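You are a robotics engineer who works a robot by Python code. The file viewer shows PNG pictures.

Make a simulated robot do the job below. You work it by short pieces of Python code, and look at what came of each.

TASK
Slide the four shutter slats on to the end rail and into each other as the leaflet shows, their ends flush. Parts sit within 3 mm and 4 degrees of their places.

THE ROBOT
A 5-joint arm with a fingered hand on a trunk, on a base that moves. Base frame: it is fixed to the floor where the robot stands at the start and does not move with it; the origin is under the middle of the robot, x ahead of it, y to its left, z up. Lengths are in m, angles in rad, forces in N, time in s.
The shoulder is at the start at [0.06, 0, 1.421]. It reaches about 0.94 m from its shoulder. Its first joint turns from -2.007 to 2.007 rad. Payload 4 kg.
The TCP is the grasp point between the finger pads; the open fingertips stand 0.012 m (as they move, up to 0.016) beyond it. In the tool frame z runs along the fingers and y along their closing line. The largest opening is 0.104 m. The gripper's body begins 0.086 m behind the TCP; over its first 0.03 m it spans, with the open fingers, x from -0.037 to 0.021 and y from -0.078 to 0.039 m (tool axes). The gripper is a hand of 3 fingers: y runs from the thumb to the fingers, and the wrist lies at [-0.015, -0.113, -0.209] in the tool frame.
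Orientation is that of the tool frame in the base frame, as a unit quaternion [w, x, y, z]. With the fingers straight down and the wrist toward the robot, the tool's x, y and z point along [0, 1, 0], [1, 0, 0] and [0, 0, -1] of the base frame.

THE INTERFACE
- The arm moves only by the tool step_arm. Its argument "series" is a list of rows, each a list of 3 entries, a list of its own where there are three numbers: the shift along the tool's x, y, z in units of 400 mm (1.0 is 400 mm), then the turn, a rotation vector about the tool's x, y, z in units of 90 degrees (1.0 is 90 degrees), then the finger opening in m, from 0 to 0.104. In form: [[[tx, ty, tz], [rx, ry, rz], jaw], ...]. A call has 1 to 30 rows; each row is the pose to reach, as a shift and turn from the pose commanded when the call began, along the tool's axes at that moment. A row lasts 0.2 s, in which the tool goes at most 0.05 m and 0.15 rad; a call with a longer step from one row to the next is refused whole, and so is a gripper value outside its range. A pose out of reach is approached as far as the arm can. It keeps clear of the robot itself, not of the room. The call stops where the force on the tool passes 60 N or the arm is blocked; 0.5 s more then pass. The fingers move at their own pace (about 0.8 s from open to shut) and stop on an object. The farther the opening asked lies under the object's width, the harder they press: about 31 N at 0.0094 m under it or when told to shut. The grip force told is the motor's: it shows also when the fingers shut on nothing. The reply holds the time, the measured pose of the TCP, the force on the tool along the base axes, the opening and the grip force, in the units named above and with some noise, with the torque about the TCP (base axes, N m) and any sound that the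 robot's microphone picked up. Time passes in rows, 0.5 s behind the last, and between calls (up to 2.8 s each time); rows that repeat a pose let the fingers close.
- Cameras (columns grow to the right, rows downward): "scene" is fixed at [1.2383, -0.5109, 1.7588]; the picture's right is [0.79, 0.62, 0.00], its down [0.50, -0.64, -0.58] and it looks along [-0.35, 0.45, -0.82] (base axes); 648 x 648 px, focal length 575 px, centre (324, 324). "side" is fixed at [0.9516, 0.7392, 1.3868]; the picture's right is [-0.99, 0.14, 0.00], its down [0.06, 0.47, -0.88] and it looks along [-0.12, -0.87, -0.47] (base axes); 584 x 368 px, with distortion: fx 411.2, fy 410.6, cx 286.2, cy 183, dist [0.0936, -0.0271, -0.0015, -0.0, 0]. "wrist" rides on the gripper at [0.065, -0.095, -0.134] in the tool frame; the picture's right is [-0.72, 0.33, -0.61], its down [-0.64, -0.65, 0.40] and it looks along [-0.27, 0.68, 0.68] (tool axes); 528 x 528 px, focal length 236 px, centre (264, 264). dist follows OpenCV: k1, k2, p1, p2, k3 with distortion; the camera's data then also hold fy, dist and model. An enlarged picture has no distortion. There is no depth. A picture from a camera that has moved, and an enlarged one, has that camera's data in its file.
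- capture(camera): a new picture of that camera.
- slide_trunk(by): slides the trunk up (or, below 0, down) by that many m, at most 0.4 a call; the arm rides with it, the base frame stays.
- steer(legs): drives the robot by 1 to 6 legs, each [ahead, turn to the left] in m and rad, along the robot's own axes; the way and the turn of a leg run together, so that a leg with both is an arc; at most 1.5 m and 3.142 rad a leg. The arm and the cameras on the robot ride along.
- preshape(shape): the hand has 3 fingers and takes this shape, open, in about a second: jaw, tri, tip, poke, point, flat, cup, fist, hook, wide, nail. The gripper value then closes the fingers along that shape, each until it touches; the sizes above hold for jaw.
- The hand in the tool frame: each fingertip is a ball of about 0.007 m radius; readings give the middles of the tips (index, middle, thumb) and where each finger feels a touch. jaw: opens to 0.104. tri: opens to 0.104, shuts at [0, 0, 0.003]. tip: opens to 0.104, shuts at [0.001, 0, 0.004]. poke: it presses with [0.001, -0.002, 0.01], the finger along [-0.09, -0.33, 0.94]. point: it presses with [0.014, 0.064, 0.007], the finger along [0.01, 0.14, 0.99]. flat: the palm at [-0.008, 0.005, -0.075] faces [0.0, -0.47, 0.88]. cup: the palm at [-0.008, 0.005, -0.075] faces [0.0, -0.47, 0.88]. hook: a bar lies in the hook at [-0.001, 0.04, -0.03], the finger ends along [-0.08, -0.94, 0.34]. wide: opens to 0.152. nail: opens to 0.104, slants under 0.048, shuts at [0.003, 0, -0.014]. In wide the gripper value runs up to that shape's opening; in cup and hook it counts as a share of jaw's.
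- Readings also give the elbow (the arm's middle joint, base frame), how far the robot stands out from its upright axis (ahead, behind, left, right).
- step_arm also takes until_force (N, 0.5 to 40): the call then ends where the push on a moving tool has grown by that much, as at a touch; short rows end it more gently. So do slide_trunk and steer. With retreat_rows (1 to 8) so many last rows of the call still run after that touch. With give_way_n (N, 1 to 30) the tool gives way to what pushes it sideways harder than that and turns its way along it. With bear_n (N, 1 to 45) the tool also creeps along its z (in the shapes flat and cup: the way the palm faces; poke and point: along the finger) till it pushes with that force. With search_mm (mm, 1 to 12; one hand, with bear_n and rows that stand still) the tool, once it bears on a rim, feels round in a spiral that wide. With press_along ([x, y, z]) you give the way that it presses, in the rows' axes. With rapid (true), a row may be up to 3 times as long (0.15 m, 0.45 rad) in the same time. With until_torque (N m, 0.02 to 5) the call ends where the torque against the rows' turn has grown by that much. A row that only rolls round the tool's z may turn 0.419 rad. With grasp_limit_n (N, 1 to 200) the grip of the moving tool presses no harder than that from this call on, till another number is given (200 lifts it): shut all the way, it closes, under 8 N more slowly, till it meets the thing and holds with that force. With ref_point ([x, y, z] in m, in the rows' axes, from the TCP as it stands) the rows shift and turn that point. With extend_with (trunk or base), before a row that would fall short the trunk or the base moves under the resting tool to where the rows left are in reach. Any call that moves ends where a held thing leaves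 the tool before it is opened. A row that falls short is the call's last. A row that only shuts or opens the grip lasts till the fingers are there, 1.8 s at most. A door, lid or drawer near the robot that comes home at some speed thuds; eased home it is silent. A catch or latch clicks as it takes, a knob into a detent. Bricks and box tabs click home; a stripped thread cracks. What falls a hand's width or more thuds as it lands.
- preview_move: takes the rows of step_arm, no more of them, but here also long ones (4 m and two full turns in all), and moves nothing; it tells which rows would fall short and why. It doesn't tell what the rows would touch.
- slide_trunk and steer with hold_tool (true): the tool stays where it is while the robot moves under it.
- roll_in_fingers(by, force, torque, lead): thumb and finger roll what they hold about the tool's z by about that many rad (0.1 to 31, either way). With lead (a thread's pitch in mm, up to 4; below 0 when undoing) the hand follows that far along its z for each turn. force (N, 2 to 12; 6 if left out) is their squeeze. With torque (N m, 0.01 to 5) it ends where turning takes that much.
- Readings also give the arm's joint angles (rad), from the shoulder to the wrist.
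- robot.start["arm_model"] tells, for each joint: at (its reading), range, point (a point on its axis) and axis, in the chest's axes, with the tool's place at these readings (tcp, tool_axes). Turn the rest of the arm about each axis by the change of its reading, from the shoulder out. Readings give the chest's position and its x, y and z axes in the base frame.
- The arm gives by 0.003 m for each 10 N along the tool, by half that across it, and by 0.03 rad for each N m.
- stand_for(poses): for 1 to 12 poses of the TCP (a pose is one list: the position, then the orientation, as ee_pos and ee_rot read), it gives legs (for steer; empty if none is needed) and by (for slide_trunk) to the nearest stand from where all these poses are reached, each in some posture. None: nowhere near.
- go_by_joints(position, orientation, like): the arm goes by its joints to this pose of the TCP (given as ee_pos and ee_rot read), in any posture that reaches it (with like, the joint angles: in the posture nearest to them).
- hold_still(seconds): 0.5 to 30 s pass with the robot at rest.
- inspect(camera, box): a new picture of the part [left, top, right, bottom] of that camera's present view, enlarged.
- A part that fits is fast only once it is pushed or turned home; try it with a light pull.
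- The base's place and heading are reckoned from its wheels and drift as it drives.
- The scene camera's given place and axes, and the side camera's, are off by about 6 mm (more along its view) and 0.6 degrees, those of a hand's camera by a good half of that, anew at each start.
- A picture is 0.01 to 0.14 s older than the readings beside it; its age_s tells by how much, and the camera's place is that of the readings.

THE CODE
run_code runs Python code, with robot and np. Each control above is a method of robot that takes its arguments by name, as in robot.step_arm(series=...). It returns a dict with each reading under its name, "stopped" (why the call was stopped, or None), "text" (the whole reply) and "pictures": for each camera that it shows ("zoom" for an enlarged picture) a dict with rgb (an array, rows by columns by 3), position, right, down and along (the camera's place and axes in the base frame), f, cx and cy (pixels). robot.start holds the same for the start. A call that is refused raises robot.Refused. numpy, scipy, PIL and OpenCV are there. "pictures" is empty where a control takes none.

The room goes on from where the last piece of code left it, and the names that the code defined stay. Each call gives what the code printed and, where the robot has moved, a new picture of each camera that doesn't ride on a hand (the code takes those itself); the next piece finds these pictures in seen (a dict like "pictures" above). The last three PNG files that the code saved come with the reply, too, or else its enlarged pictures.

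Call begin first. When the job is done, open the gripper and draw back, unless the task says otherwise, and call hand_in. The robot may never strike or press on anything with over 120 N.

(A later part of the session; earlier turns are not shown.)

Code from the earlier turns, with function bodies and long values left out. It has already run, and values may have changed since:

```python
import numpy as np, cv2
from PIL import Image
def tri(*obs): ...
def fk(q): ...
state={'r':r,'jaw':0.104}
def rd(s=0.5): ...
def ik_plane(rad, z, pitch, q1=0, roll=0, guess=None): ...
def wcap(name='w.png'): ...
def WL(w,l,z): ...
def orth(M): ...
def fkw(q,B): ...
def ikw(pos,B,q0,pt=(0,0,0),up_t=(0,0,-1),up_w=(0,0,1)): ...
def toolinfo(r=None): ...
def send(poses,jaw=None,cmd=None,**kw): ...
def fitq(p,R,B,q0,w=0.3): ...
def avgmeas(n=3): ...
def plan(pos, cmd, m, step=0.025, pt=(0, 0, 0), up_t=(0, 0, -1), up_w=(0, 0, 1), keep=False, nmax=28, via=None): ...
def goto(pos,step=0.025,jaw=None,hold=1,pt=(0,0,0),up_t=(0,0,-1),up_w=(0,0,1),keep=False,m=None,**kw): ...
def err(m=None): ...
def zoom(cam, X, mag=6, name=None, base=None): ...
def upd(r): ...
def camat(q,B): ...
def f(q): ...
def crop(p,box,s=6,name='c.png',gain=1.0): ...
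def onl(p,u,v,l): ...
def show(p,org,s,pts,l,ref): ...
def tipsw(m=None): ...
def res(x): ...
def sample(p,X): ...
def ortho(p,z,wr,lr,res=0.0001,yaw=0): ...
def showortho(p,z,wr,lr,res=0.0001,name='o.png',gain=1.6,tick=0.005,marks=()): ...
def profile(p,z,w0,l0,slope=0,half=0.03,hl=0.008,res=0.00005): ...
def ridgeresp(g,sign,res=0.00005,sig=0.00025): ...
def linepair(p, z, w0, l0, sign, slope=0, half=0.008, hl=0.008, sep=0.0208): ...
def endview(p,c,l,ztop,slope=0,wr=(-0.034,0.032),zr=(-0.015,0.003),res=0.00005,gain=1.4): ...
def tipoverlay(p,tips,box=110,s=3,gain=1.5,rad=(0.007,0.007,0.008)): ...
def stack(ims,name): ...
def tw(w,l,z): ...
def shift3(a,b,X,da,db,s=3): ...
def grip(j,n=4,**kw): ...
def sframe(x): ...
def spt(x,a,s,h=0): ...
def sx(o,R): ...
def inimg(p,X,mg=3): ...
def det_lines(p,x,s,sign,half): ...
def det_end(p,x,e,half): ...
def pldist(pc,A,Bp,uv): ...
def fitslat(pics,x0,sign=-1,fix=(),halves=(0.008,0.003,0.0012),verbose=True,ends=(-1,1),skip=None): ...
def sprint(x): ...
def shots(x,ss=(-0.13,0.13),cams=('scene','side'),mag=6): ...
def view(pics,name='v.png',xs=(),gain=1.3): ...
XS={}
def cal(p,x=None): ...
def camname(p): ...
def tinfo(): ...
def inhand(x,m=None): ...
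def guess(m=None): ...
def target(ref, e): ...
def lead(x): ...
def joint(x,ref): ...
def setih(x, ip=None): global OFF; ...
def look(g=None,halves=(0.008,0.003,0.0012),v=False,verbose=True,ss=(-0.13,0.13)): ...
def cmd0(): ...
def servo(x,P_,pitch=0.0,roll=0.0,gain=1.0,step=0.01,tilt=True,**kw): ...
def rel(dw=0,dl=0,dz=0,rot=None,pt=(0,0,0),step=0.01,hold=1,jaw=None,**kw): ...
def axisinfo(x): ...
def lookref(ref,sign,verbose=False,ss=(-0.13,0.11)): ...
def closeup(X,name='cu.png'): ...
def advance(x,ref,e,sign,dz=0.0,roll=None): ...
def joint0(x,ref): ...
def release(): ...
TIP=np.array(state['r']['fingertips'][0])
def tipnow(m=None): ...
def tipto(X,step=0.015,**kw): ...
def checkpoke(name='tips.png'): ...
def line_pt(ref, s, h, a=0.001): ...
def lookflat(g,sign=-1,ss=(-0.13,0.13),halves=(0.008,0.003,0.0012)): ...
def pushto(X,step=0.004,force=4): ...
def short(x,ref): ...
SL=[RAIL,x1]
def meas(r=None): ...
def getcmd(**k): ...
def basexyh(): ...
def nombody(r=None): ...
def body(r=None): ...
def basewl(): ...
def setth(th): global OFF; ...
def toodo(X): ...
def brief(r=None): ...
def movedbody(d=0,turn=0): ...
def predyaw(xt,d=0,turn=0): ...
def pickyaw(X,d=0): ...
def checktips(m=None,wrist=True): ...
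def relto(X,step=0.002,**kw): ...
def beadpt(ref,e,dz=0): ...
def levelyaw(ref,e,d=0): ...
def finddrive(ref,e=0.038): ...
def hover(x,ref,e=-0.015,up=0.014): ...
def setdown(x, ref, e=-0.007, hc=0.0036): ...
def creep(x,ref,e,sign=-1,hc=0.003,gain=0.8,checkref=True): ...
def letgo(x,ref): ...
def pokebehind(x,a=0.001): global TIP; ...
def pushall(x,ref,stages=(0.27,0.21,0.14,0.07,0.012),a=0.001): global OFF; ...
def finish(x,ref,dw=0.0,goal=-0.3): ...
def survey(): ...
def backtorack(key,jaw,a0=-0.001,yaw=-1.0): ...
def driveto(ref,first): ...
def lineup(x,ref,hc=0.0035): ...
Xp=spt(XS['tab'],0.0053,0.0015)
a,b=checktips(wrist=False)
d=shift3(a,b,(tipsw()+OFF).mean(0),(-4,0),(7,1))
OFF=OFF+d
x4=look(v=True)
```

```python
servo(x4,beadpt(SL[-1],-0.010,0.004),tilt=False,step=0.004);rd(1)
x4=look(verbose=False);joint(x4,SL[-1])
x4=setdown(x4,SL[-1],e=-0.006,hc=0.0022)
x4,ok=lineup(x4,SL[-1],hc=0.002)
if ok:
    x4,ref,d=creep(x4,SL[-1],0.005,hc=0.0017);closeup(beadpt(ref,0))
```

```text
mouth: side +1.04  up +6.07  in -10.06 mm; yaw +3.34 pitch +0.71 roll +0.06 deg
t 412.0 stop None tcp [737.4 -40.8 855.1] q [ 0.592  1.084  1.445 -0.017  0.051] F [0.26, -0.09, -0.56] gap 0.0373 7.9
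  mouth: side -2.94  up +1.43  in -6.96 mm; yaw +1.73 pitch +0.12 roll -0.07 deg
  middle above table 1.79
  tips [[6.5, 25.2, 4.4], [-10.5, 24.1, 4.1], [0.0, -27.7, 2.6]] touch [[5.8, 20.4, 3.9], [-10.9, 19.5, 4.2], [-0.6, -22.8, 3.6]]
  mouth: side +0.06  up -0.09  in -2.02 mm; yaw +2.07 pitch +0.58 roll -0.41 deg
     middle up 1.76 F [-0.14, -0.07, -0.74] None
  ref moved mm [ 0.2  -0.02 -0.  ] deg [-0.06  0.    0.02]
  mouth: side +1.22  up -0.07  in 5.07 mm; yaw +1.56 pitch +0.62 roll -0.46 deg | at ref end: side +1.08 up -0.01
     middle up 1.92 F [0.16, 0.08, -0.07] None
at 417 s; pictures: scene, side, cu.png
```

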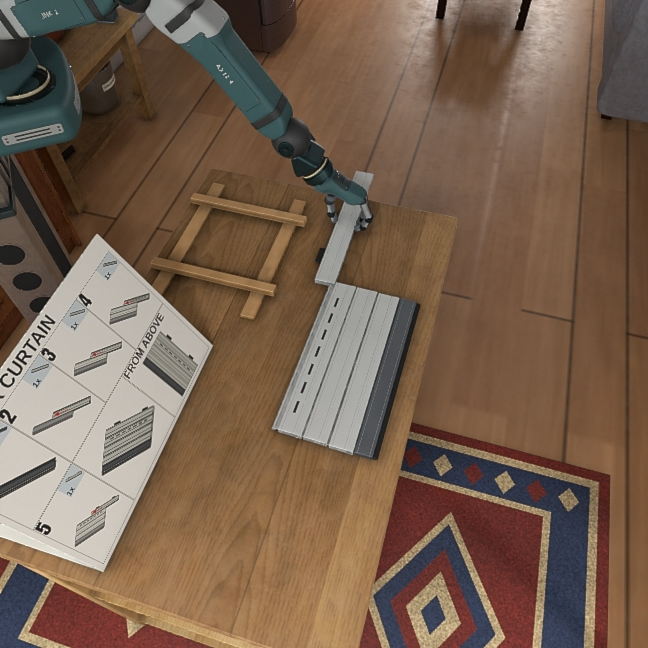

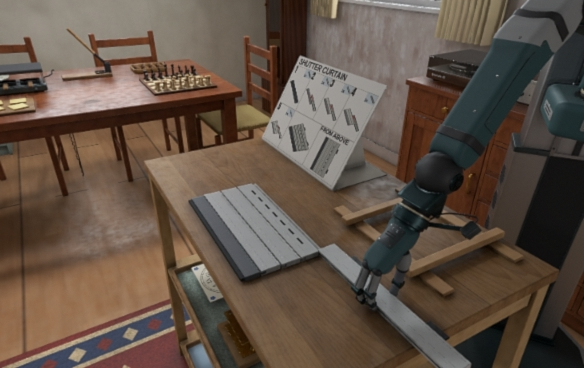

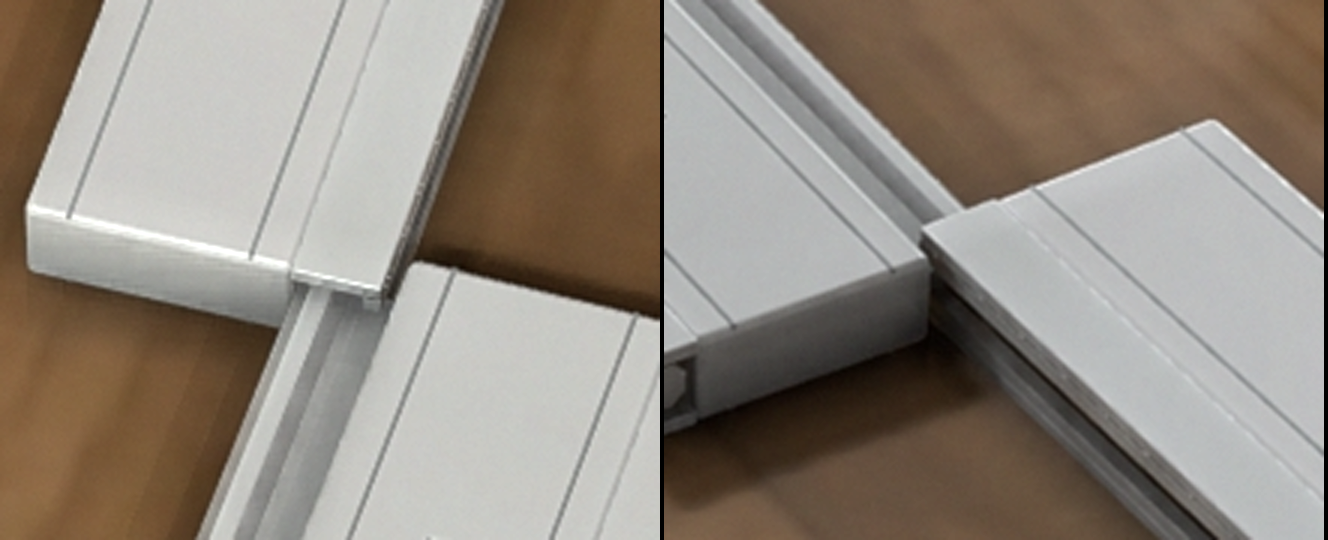

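```python
good=True
for e in (0.012,0.020,0.028):
    x4,ref2,d=creep(x4,ref,e,hc=0.0017,gain=0.7)
    mv=np.linalg.norm((ref2-ref)[:2]);ref=ref2
    if mv>0.0012: print('ref moved');good=False;break
SL[-1]=ref;closeup(beadpt(ref,0.015))
def release():
    js=list(np.linspace(0.035,0.053,7))
    r=upd(robot.step_arm(series=[[[0,0,0],[0,0,0],float(j)] for j in js]));state['jaw']=js[-1];brief();tinfo()
if good:
    x4,SL[-1]=letgo(x4,SL[-1]);a,b=pokebehind(x4,a=0.003)
```

```text
ref moved mm [ 0.12 -0.01 -0.01] deg [-0.04 -0.   -0.01]
  mouth: side +0.68  up +0.02  in 12.34 mm; yaw +1.34 pitch +0.47 roll -0.22 deg | at ref end: side +0.39 up +0.13
     middle up 1.45 F [0.46, -0.02, -0.73] None
  ref moved mm [0.   0.02 0.  ] deg [ 0. -0.  0.]
  mouth: side +0.74  up +0.15  in 20.22 mm; yaw +0.67 pitch +0.54 roll -0.39 deg | at ref end: side +0.50 up +0.35
     middle up 1.85 F [-0.01, 0.09, -0.42] None
  ref moved mm [-0.06 -0.02 -0.  ] deg [0.02 0.   0.  ]
  mouth: side -1.36  up +0.08  in 26.81 mm; yaw -0.58 pitch +0.68 roll -0.38 deg | at ref end: side -1.09 up +0.40
     middle up 2.20 F [0.11, 0.23, -0.89] None
t 424.8 stop None tcp [747.1 -72.4 855.1] q [0.641 1.096 1.414 0.003 0.054] F [0.07, -0.01, -0.3] gap 0.0521 0.1
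  tips [[6.1, 32.5, 4.0], [-11.3, 34.2, 3.7], [0.3, -35.1, 3.5]] touch []
  ref moved mm [-0.04 -0.01 -0.  ] deg [0.01 0.   0.01]
  mouth: side -1.32  up -0.02  in 26.93 mm; yaw -0.57 pitch +0.04 roll +0.03 deg | at ref end: side -1.06 up +0.00
[0.0032 0.0004 0.0027]
t 438.0 stop None tcp [746.4 110.6 852.4] q [ 0.379  1.148  1.408 -0.258  0.03 ] F [0.0, -0.14, -0.08] gap 0.0001 0.1
   err mm [ 0.8  1.3 -1.6] yaw 16.1 x.z 0.0026 y.z 0.202 meas-cmd [-5.4 15.4  0.6] [  2.4 -14.9  10.7]
  tip [746.4 113.9 849.9]
at 438 s; pictures: scene, side, cu.png, tips.png
```

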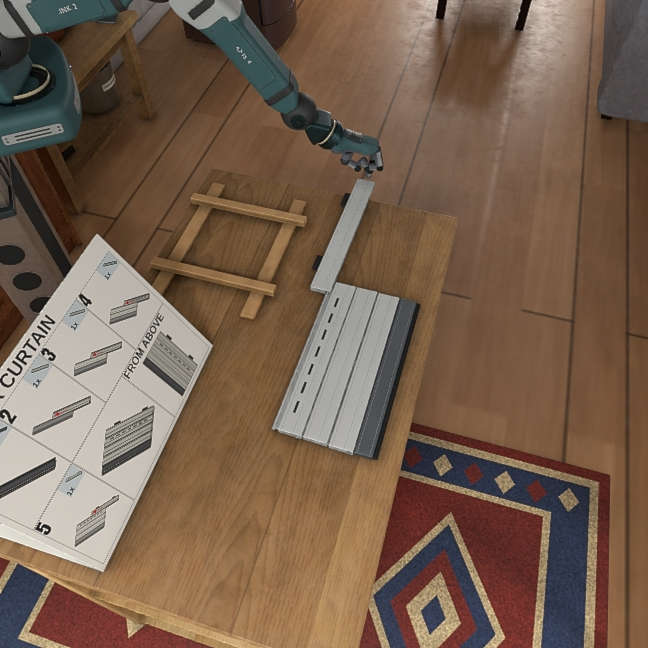

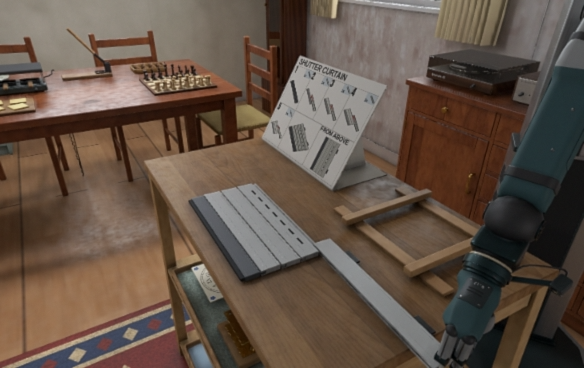

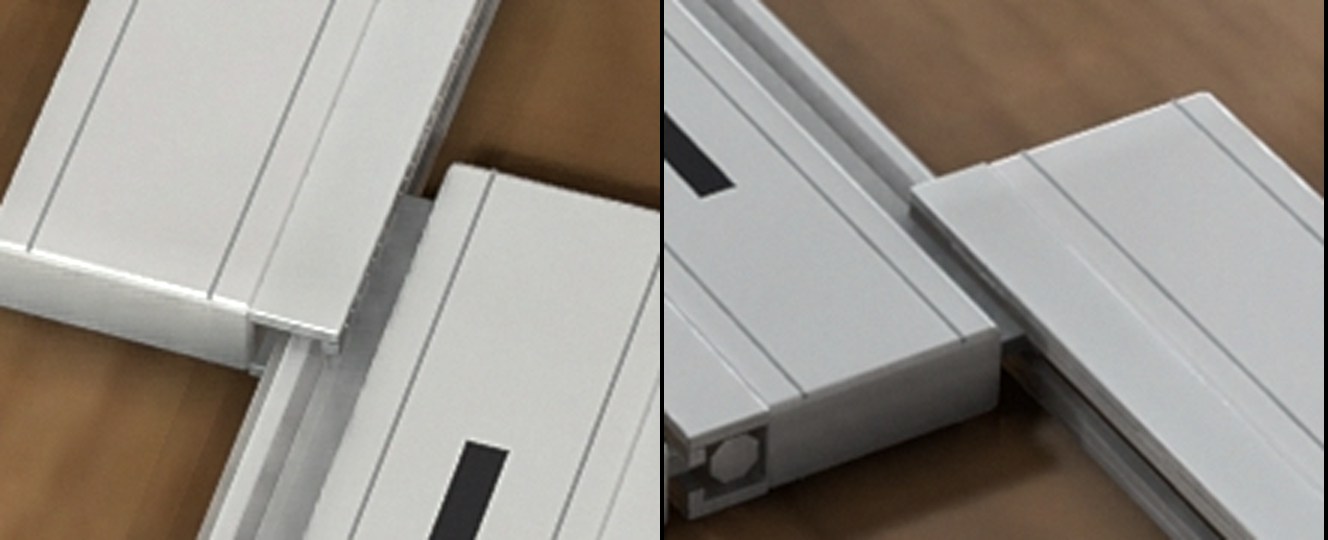

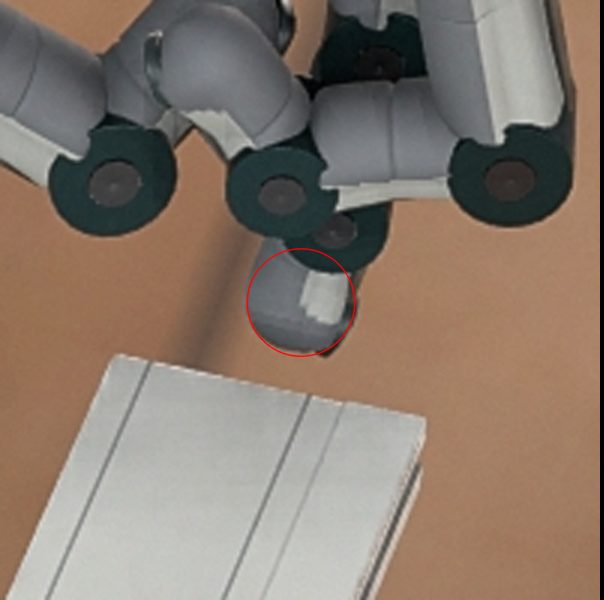

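```python
x4,SL[-1],ok=pushall(x4,SL[-1],stages=(0.28,0.215,0.145,0.075,0.012),a=0.003)
if ok:
    SL[0]=lookflat(SL[0],sign=+1);x4=finish(x4,SL[-1]);SL.append(x4)
    rel(0,8,1,pt=TIP,step=0.003);rel(0,20,90,pt=TIP,step=0.012);rd();survey();view(state['pics'])
else: checkpoke()
```

```text
err mm [ 0.6 -0.5 -0.4] yaw 13.13 x.z -0.0 y.z 0.2081 meas-cmd [-5.  15.1  1.1] [  1.5 -13.7   6.4]
  ref moved mm [0.   0.02 0.  ] deg [ 0. -0. -0.]
  mouth: side -0.58  up +0.13  in 58.71 mm; yaw +0.19 pitch -0.03 roll +0.04 deg | at ref end: side -0.77 up +0.09
     L drift -1.3 F [-0.32, 0.15, 0.21]
   err mm [ 2.6  0.7 -0.3] yaw 7.86 x.z 0.0014 y.z 0.2058 meas-cmd [-2.1 15.5  1.1] [  2.1 -12.7   5.6]
  ref moved mm [-0.   -0.01 -0.  ] deg [ 0.  0. -0.]
  mouth: side +0.11  up +0.05  in 122.09 mm; yaw +0.13 pitch +0.01 roll +0.04 deg | at ref end: side -0.18 up +0.07
     L drift -0.8 F [0.44, 0.13, -0.05]
   err mm [ 1.4 -2.1 -1.3] yaw 1.5 x.z 0.0006 y.z 0.2086 meas-cmd [-0.9 13.6 -0. ] [  0.5 -13.3  12.4]
  ref moved mm [-0.   -0.01  0.  ] deg [-0. -0.  0.]
  mouth: side +0.93  up +0.02  in 193.07 mm; yaw +0.30 pitch +0.03 roll +0.04 deg | at ref end: side -0.08 up +0.11
     L drift 0.9 F [-0.31, -0.15, 0.03]
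   err mm [-0.1 -0.8  1.9] yaw -4.24 x.z 0.0031 y.z 0.2042 meas-cmd [-1.1 12.8  2.8] [ 3.6 -9.5  8.1]
  ref moved mm [-0.01 -0.   -0.  ] deg [ 0.  0. -0.]
  mouth: side +1.27  up -0.03  in 261.14 mm; yaw +0.60 pitch +0.01 roll +0.00 deg | at ref end: side -1.47 up -0.01
     L drift 1.4 F [-0.25, 0.46, 0.77]
   err mm [0.7 0.5 0.7] yaw -9.47 x.z -0.0009 y.z 0.2094 meas-cmd [-0.3 13.   2.1] [  0.9 -10.7   6.7]
  ref moved mm [-0.11 -0.01  0.  ] deg [ 0.04 -0.   -0.  ]
  mouth: side +1.27  up +0.02  in 324.56 mm; yaw +0.44 pitch -0.01 roll +0.01 deg | at ref end: side -1.23 up -0.04
     L drift -0.2 F [-0.07, 0.1, 0.25]
  short of the rail end 12.55
  short of the rail end 2.15
  short of the rail end 0.38
  short of the rail end 0.35
  short of the rail end -0.85
rail [ 917.57 -385.85  853.68] [-0.17  0.02  0.08]
slat 1 side +0.65 along -0.98 up -0.11 [ 0.23 -0.02 -0.05]
slat 2 side +0.10 along +0.32 up -0.09 [ 0.05  0.02 -0.03]
slat 3 side +0.09 along +0.21 up -0.01 [-0.07 -0.02 -0.02]
slat 4 side -0.05 along -0.79 up -0.04 [ 0.38 -0.01 -0.02]
at 469 s; pictures: scene, side, v.png
```

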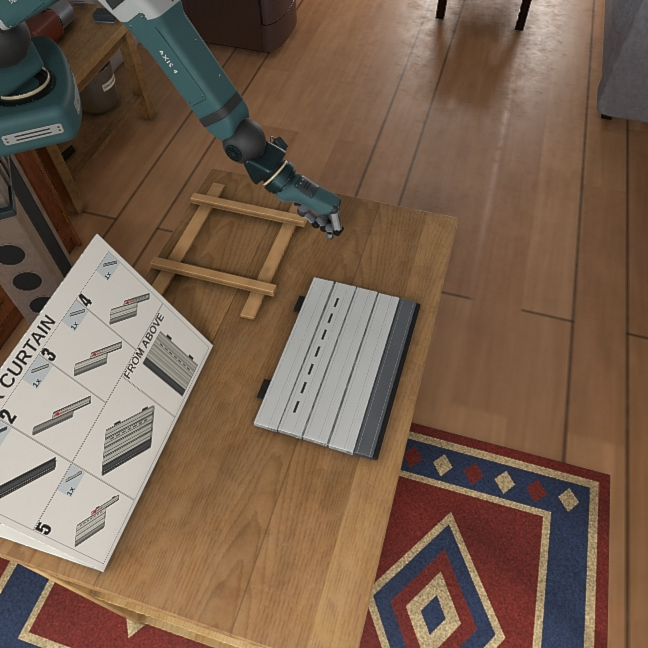

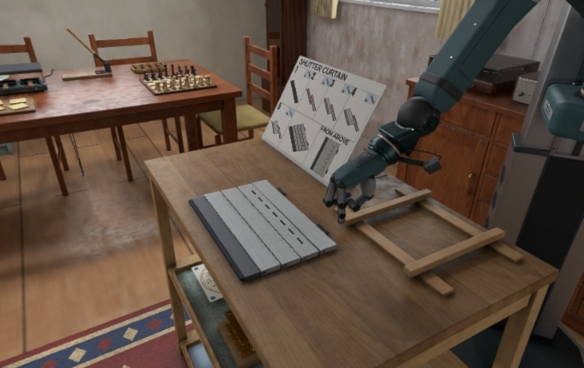

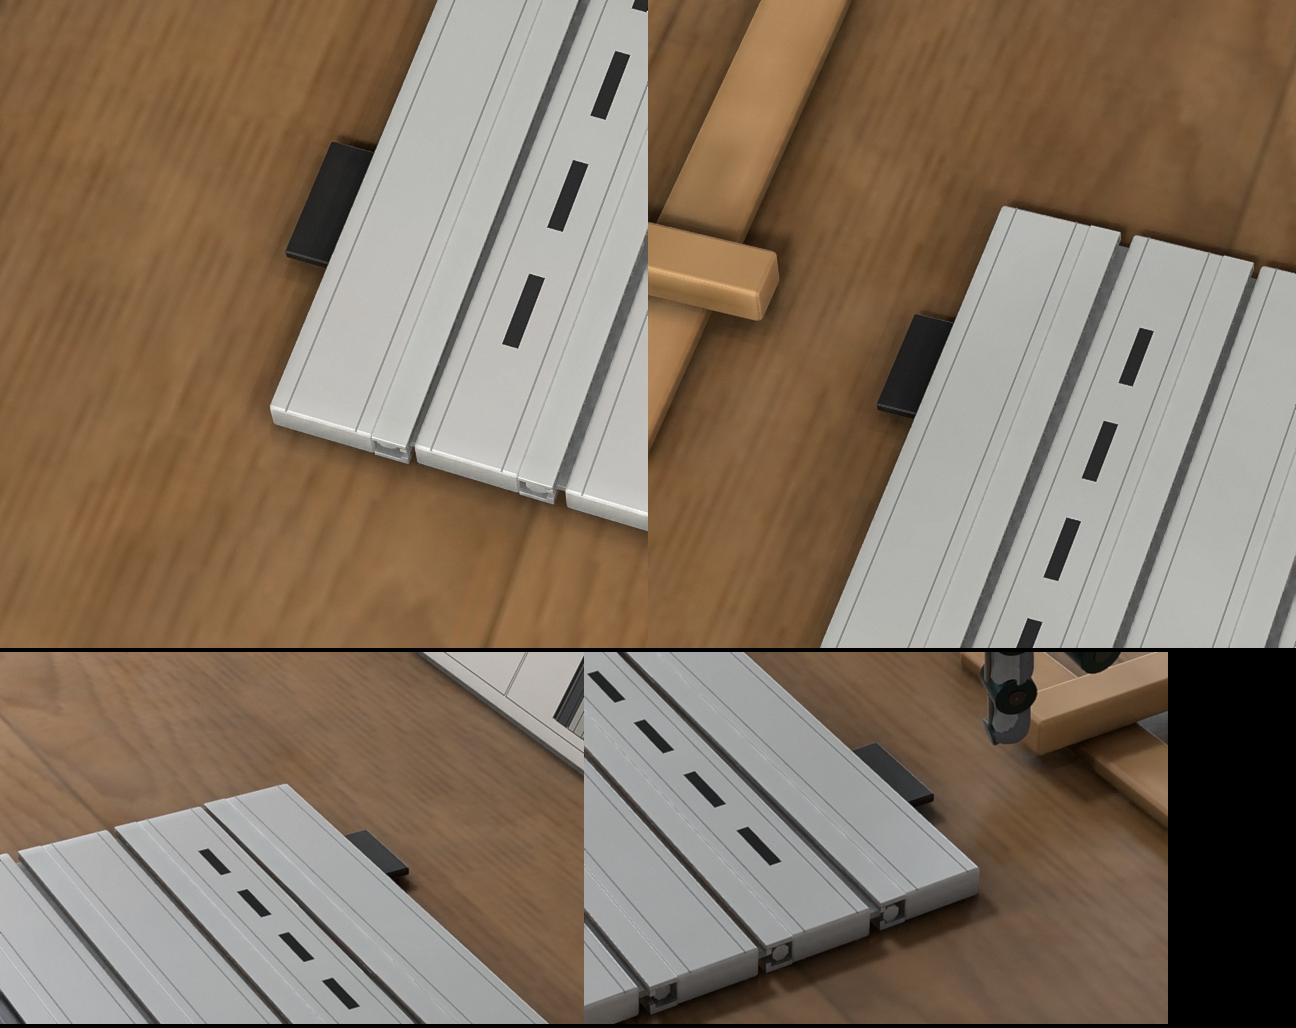

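```python
goto(tw(0.55,-0.10,1.02),step=0.02);upd(robot.preshape(shape='jaw'));state['jaw']=0.104;grip(0.104,n=5);rd(1);brief()
survey()
# leaflet plane from its corners
sd=robot.inspect(camera='side',box=[255,50,395,195])['pictures']['zoom']
s1=robot.inspect(camera='scene',box=[0,230,220,450])['pictures']['zoom'];s2=robot.inspect(camera='scene',box=[0,370,220,590])['pictures']['zoom']
A_,e1=tri((cal(sd),449,91),(cal(s1),287,11));B_,e2=tri((cal(sd),312,360),(cal(s1),627,340));C_,e3=tri((cal(sd),129,224),(cal(s2),304,594));print(e1,e2,e3)
ex=(B_-C_)/np.linalg.norm(B_-C_);ey=(A_-B_)-((A_-B_)@ex)*ex;ey/=np.linalg.norm(ey)
zl=robot.inspect(camera='scene',box=[115,305,223,413])['pictures']['zoom']
us=np.arange(-0.16,0.0,0.00015);vs=np.arange(0.135,0.0,-0.00015);U,V=np.meshgrid(us,vs)
LF=np.nan_to_num(sample(zl,B_+U[...,None]*ex+V[...,None]*ey));Image.fromarray(np.clip(LF*1.4,0,255).astype(np.uint8)).save('leaf.png')
zt=robot.inspect(camera='scene',box=[230,260,446,476])['pictures']['zoom'];showortho(zt,0.8536,(0.69,0.96),(-0.57,-0.20),res=0.0004,name='top.png',gain=1.2,tick=0.025);
```

```text
t 474.9 stop None tcp [ 551.5  -96.9 1018.1] q [ 0.682  0.342  2.26  -0.098  0.021] F [-0.01, 0.3, -0.46] gap 0.0976 0.1
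rail [ 917.57 -385.87  853.68] [-0.17  0.03  0.08]
slat 1 side +0.65 along -0.97 up -0.10 [ 0.23 -0.03 -0.05]
slat 2 side +0.10 along +0.30 up -0.08 [ 0.05  0.01 -0.03]
slat 3 side +0.09 along +0.22 up +0.00 [-0.07 -0.02 -0.03]
slat 4 side -0.05 along -0.79 up -0.03 [ 0.38 -0.02 -0.02]
[np.float64(0.0003354116078630209), np.float64(0.0003354116078631925)] [np.float64(4.1767279595600654e-05), np.float64(4.1767279595450404e-05)] [np.float64(0.0002181182193745826), np.float64(0.0002181182193746588)]
at 483 s; pictures: scene, side, leaf.png, top.png
```

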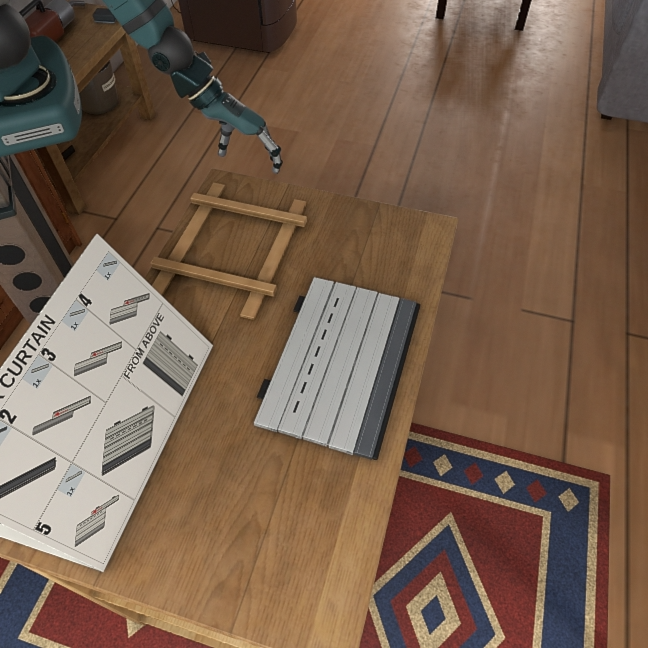

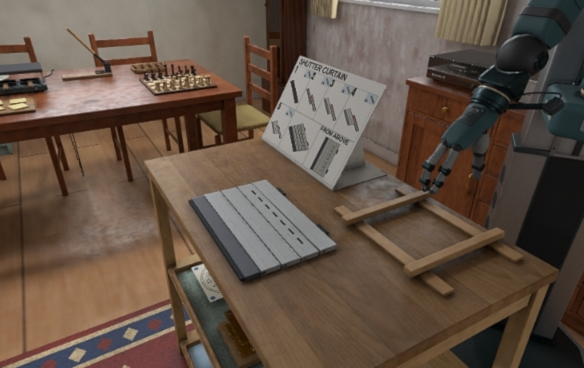

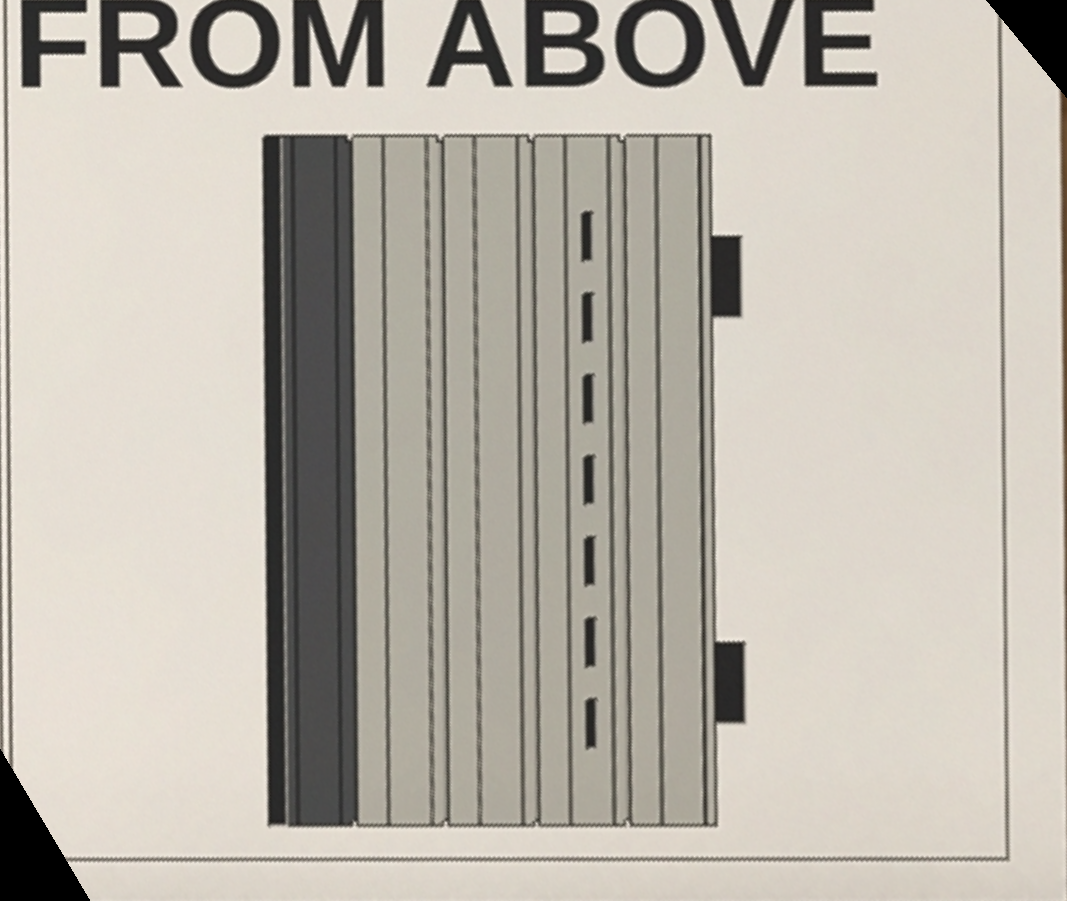

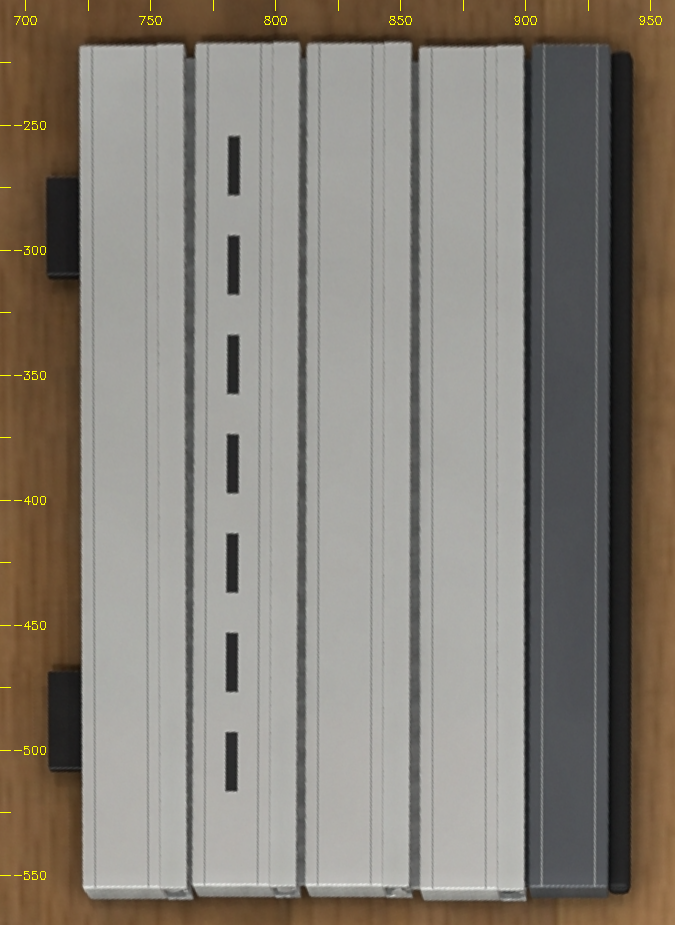

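Request:
hand_in()

```text
Handed in.
```

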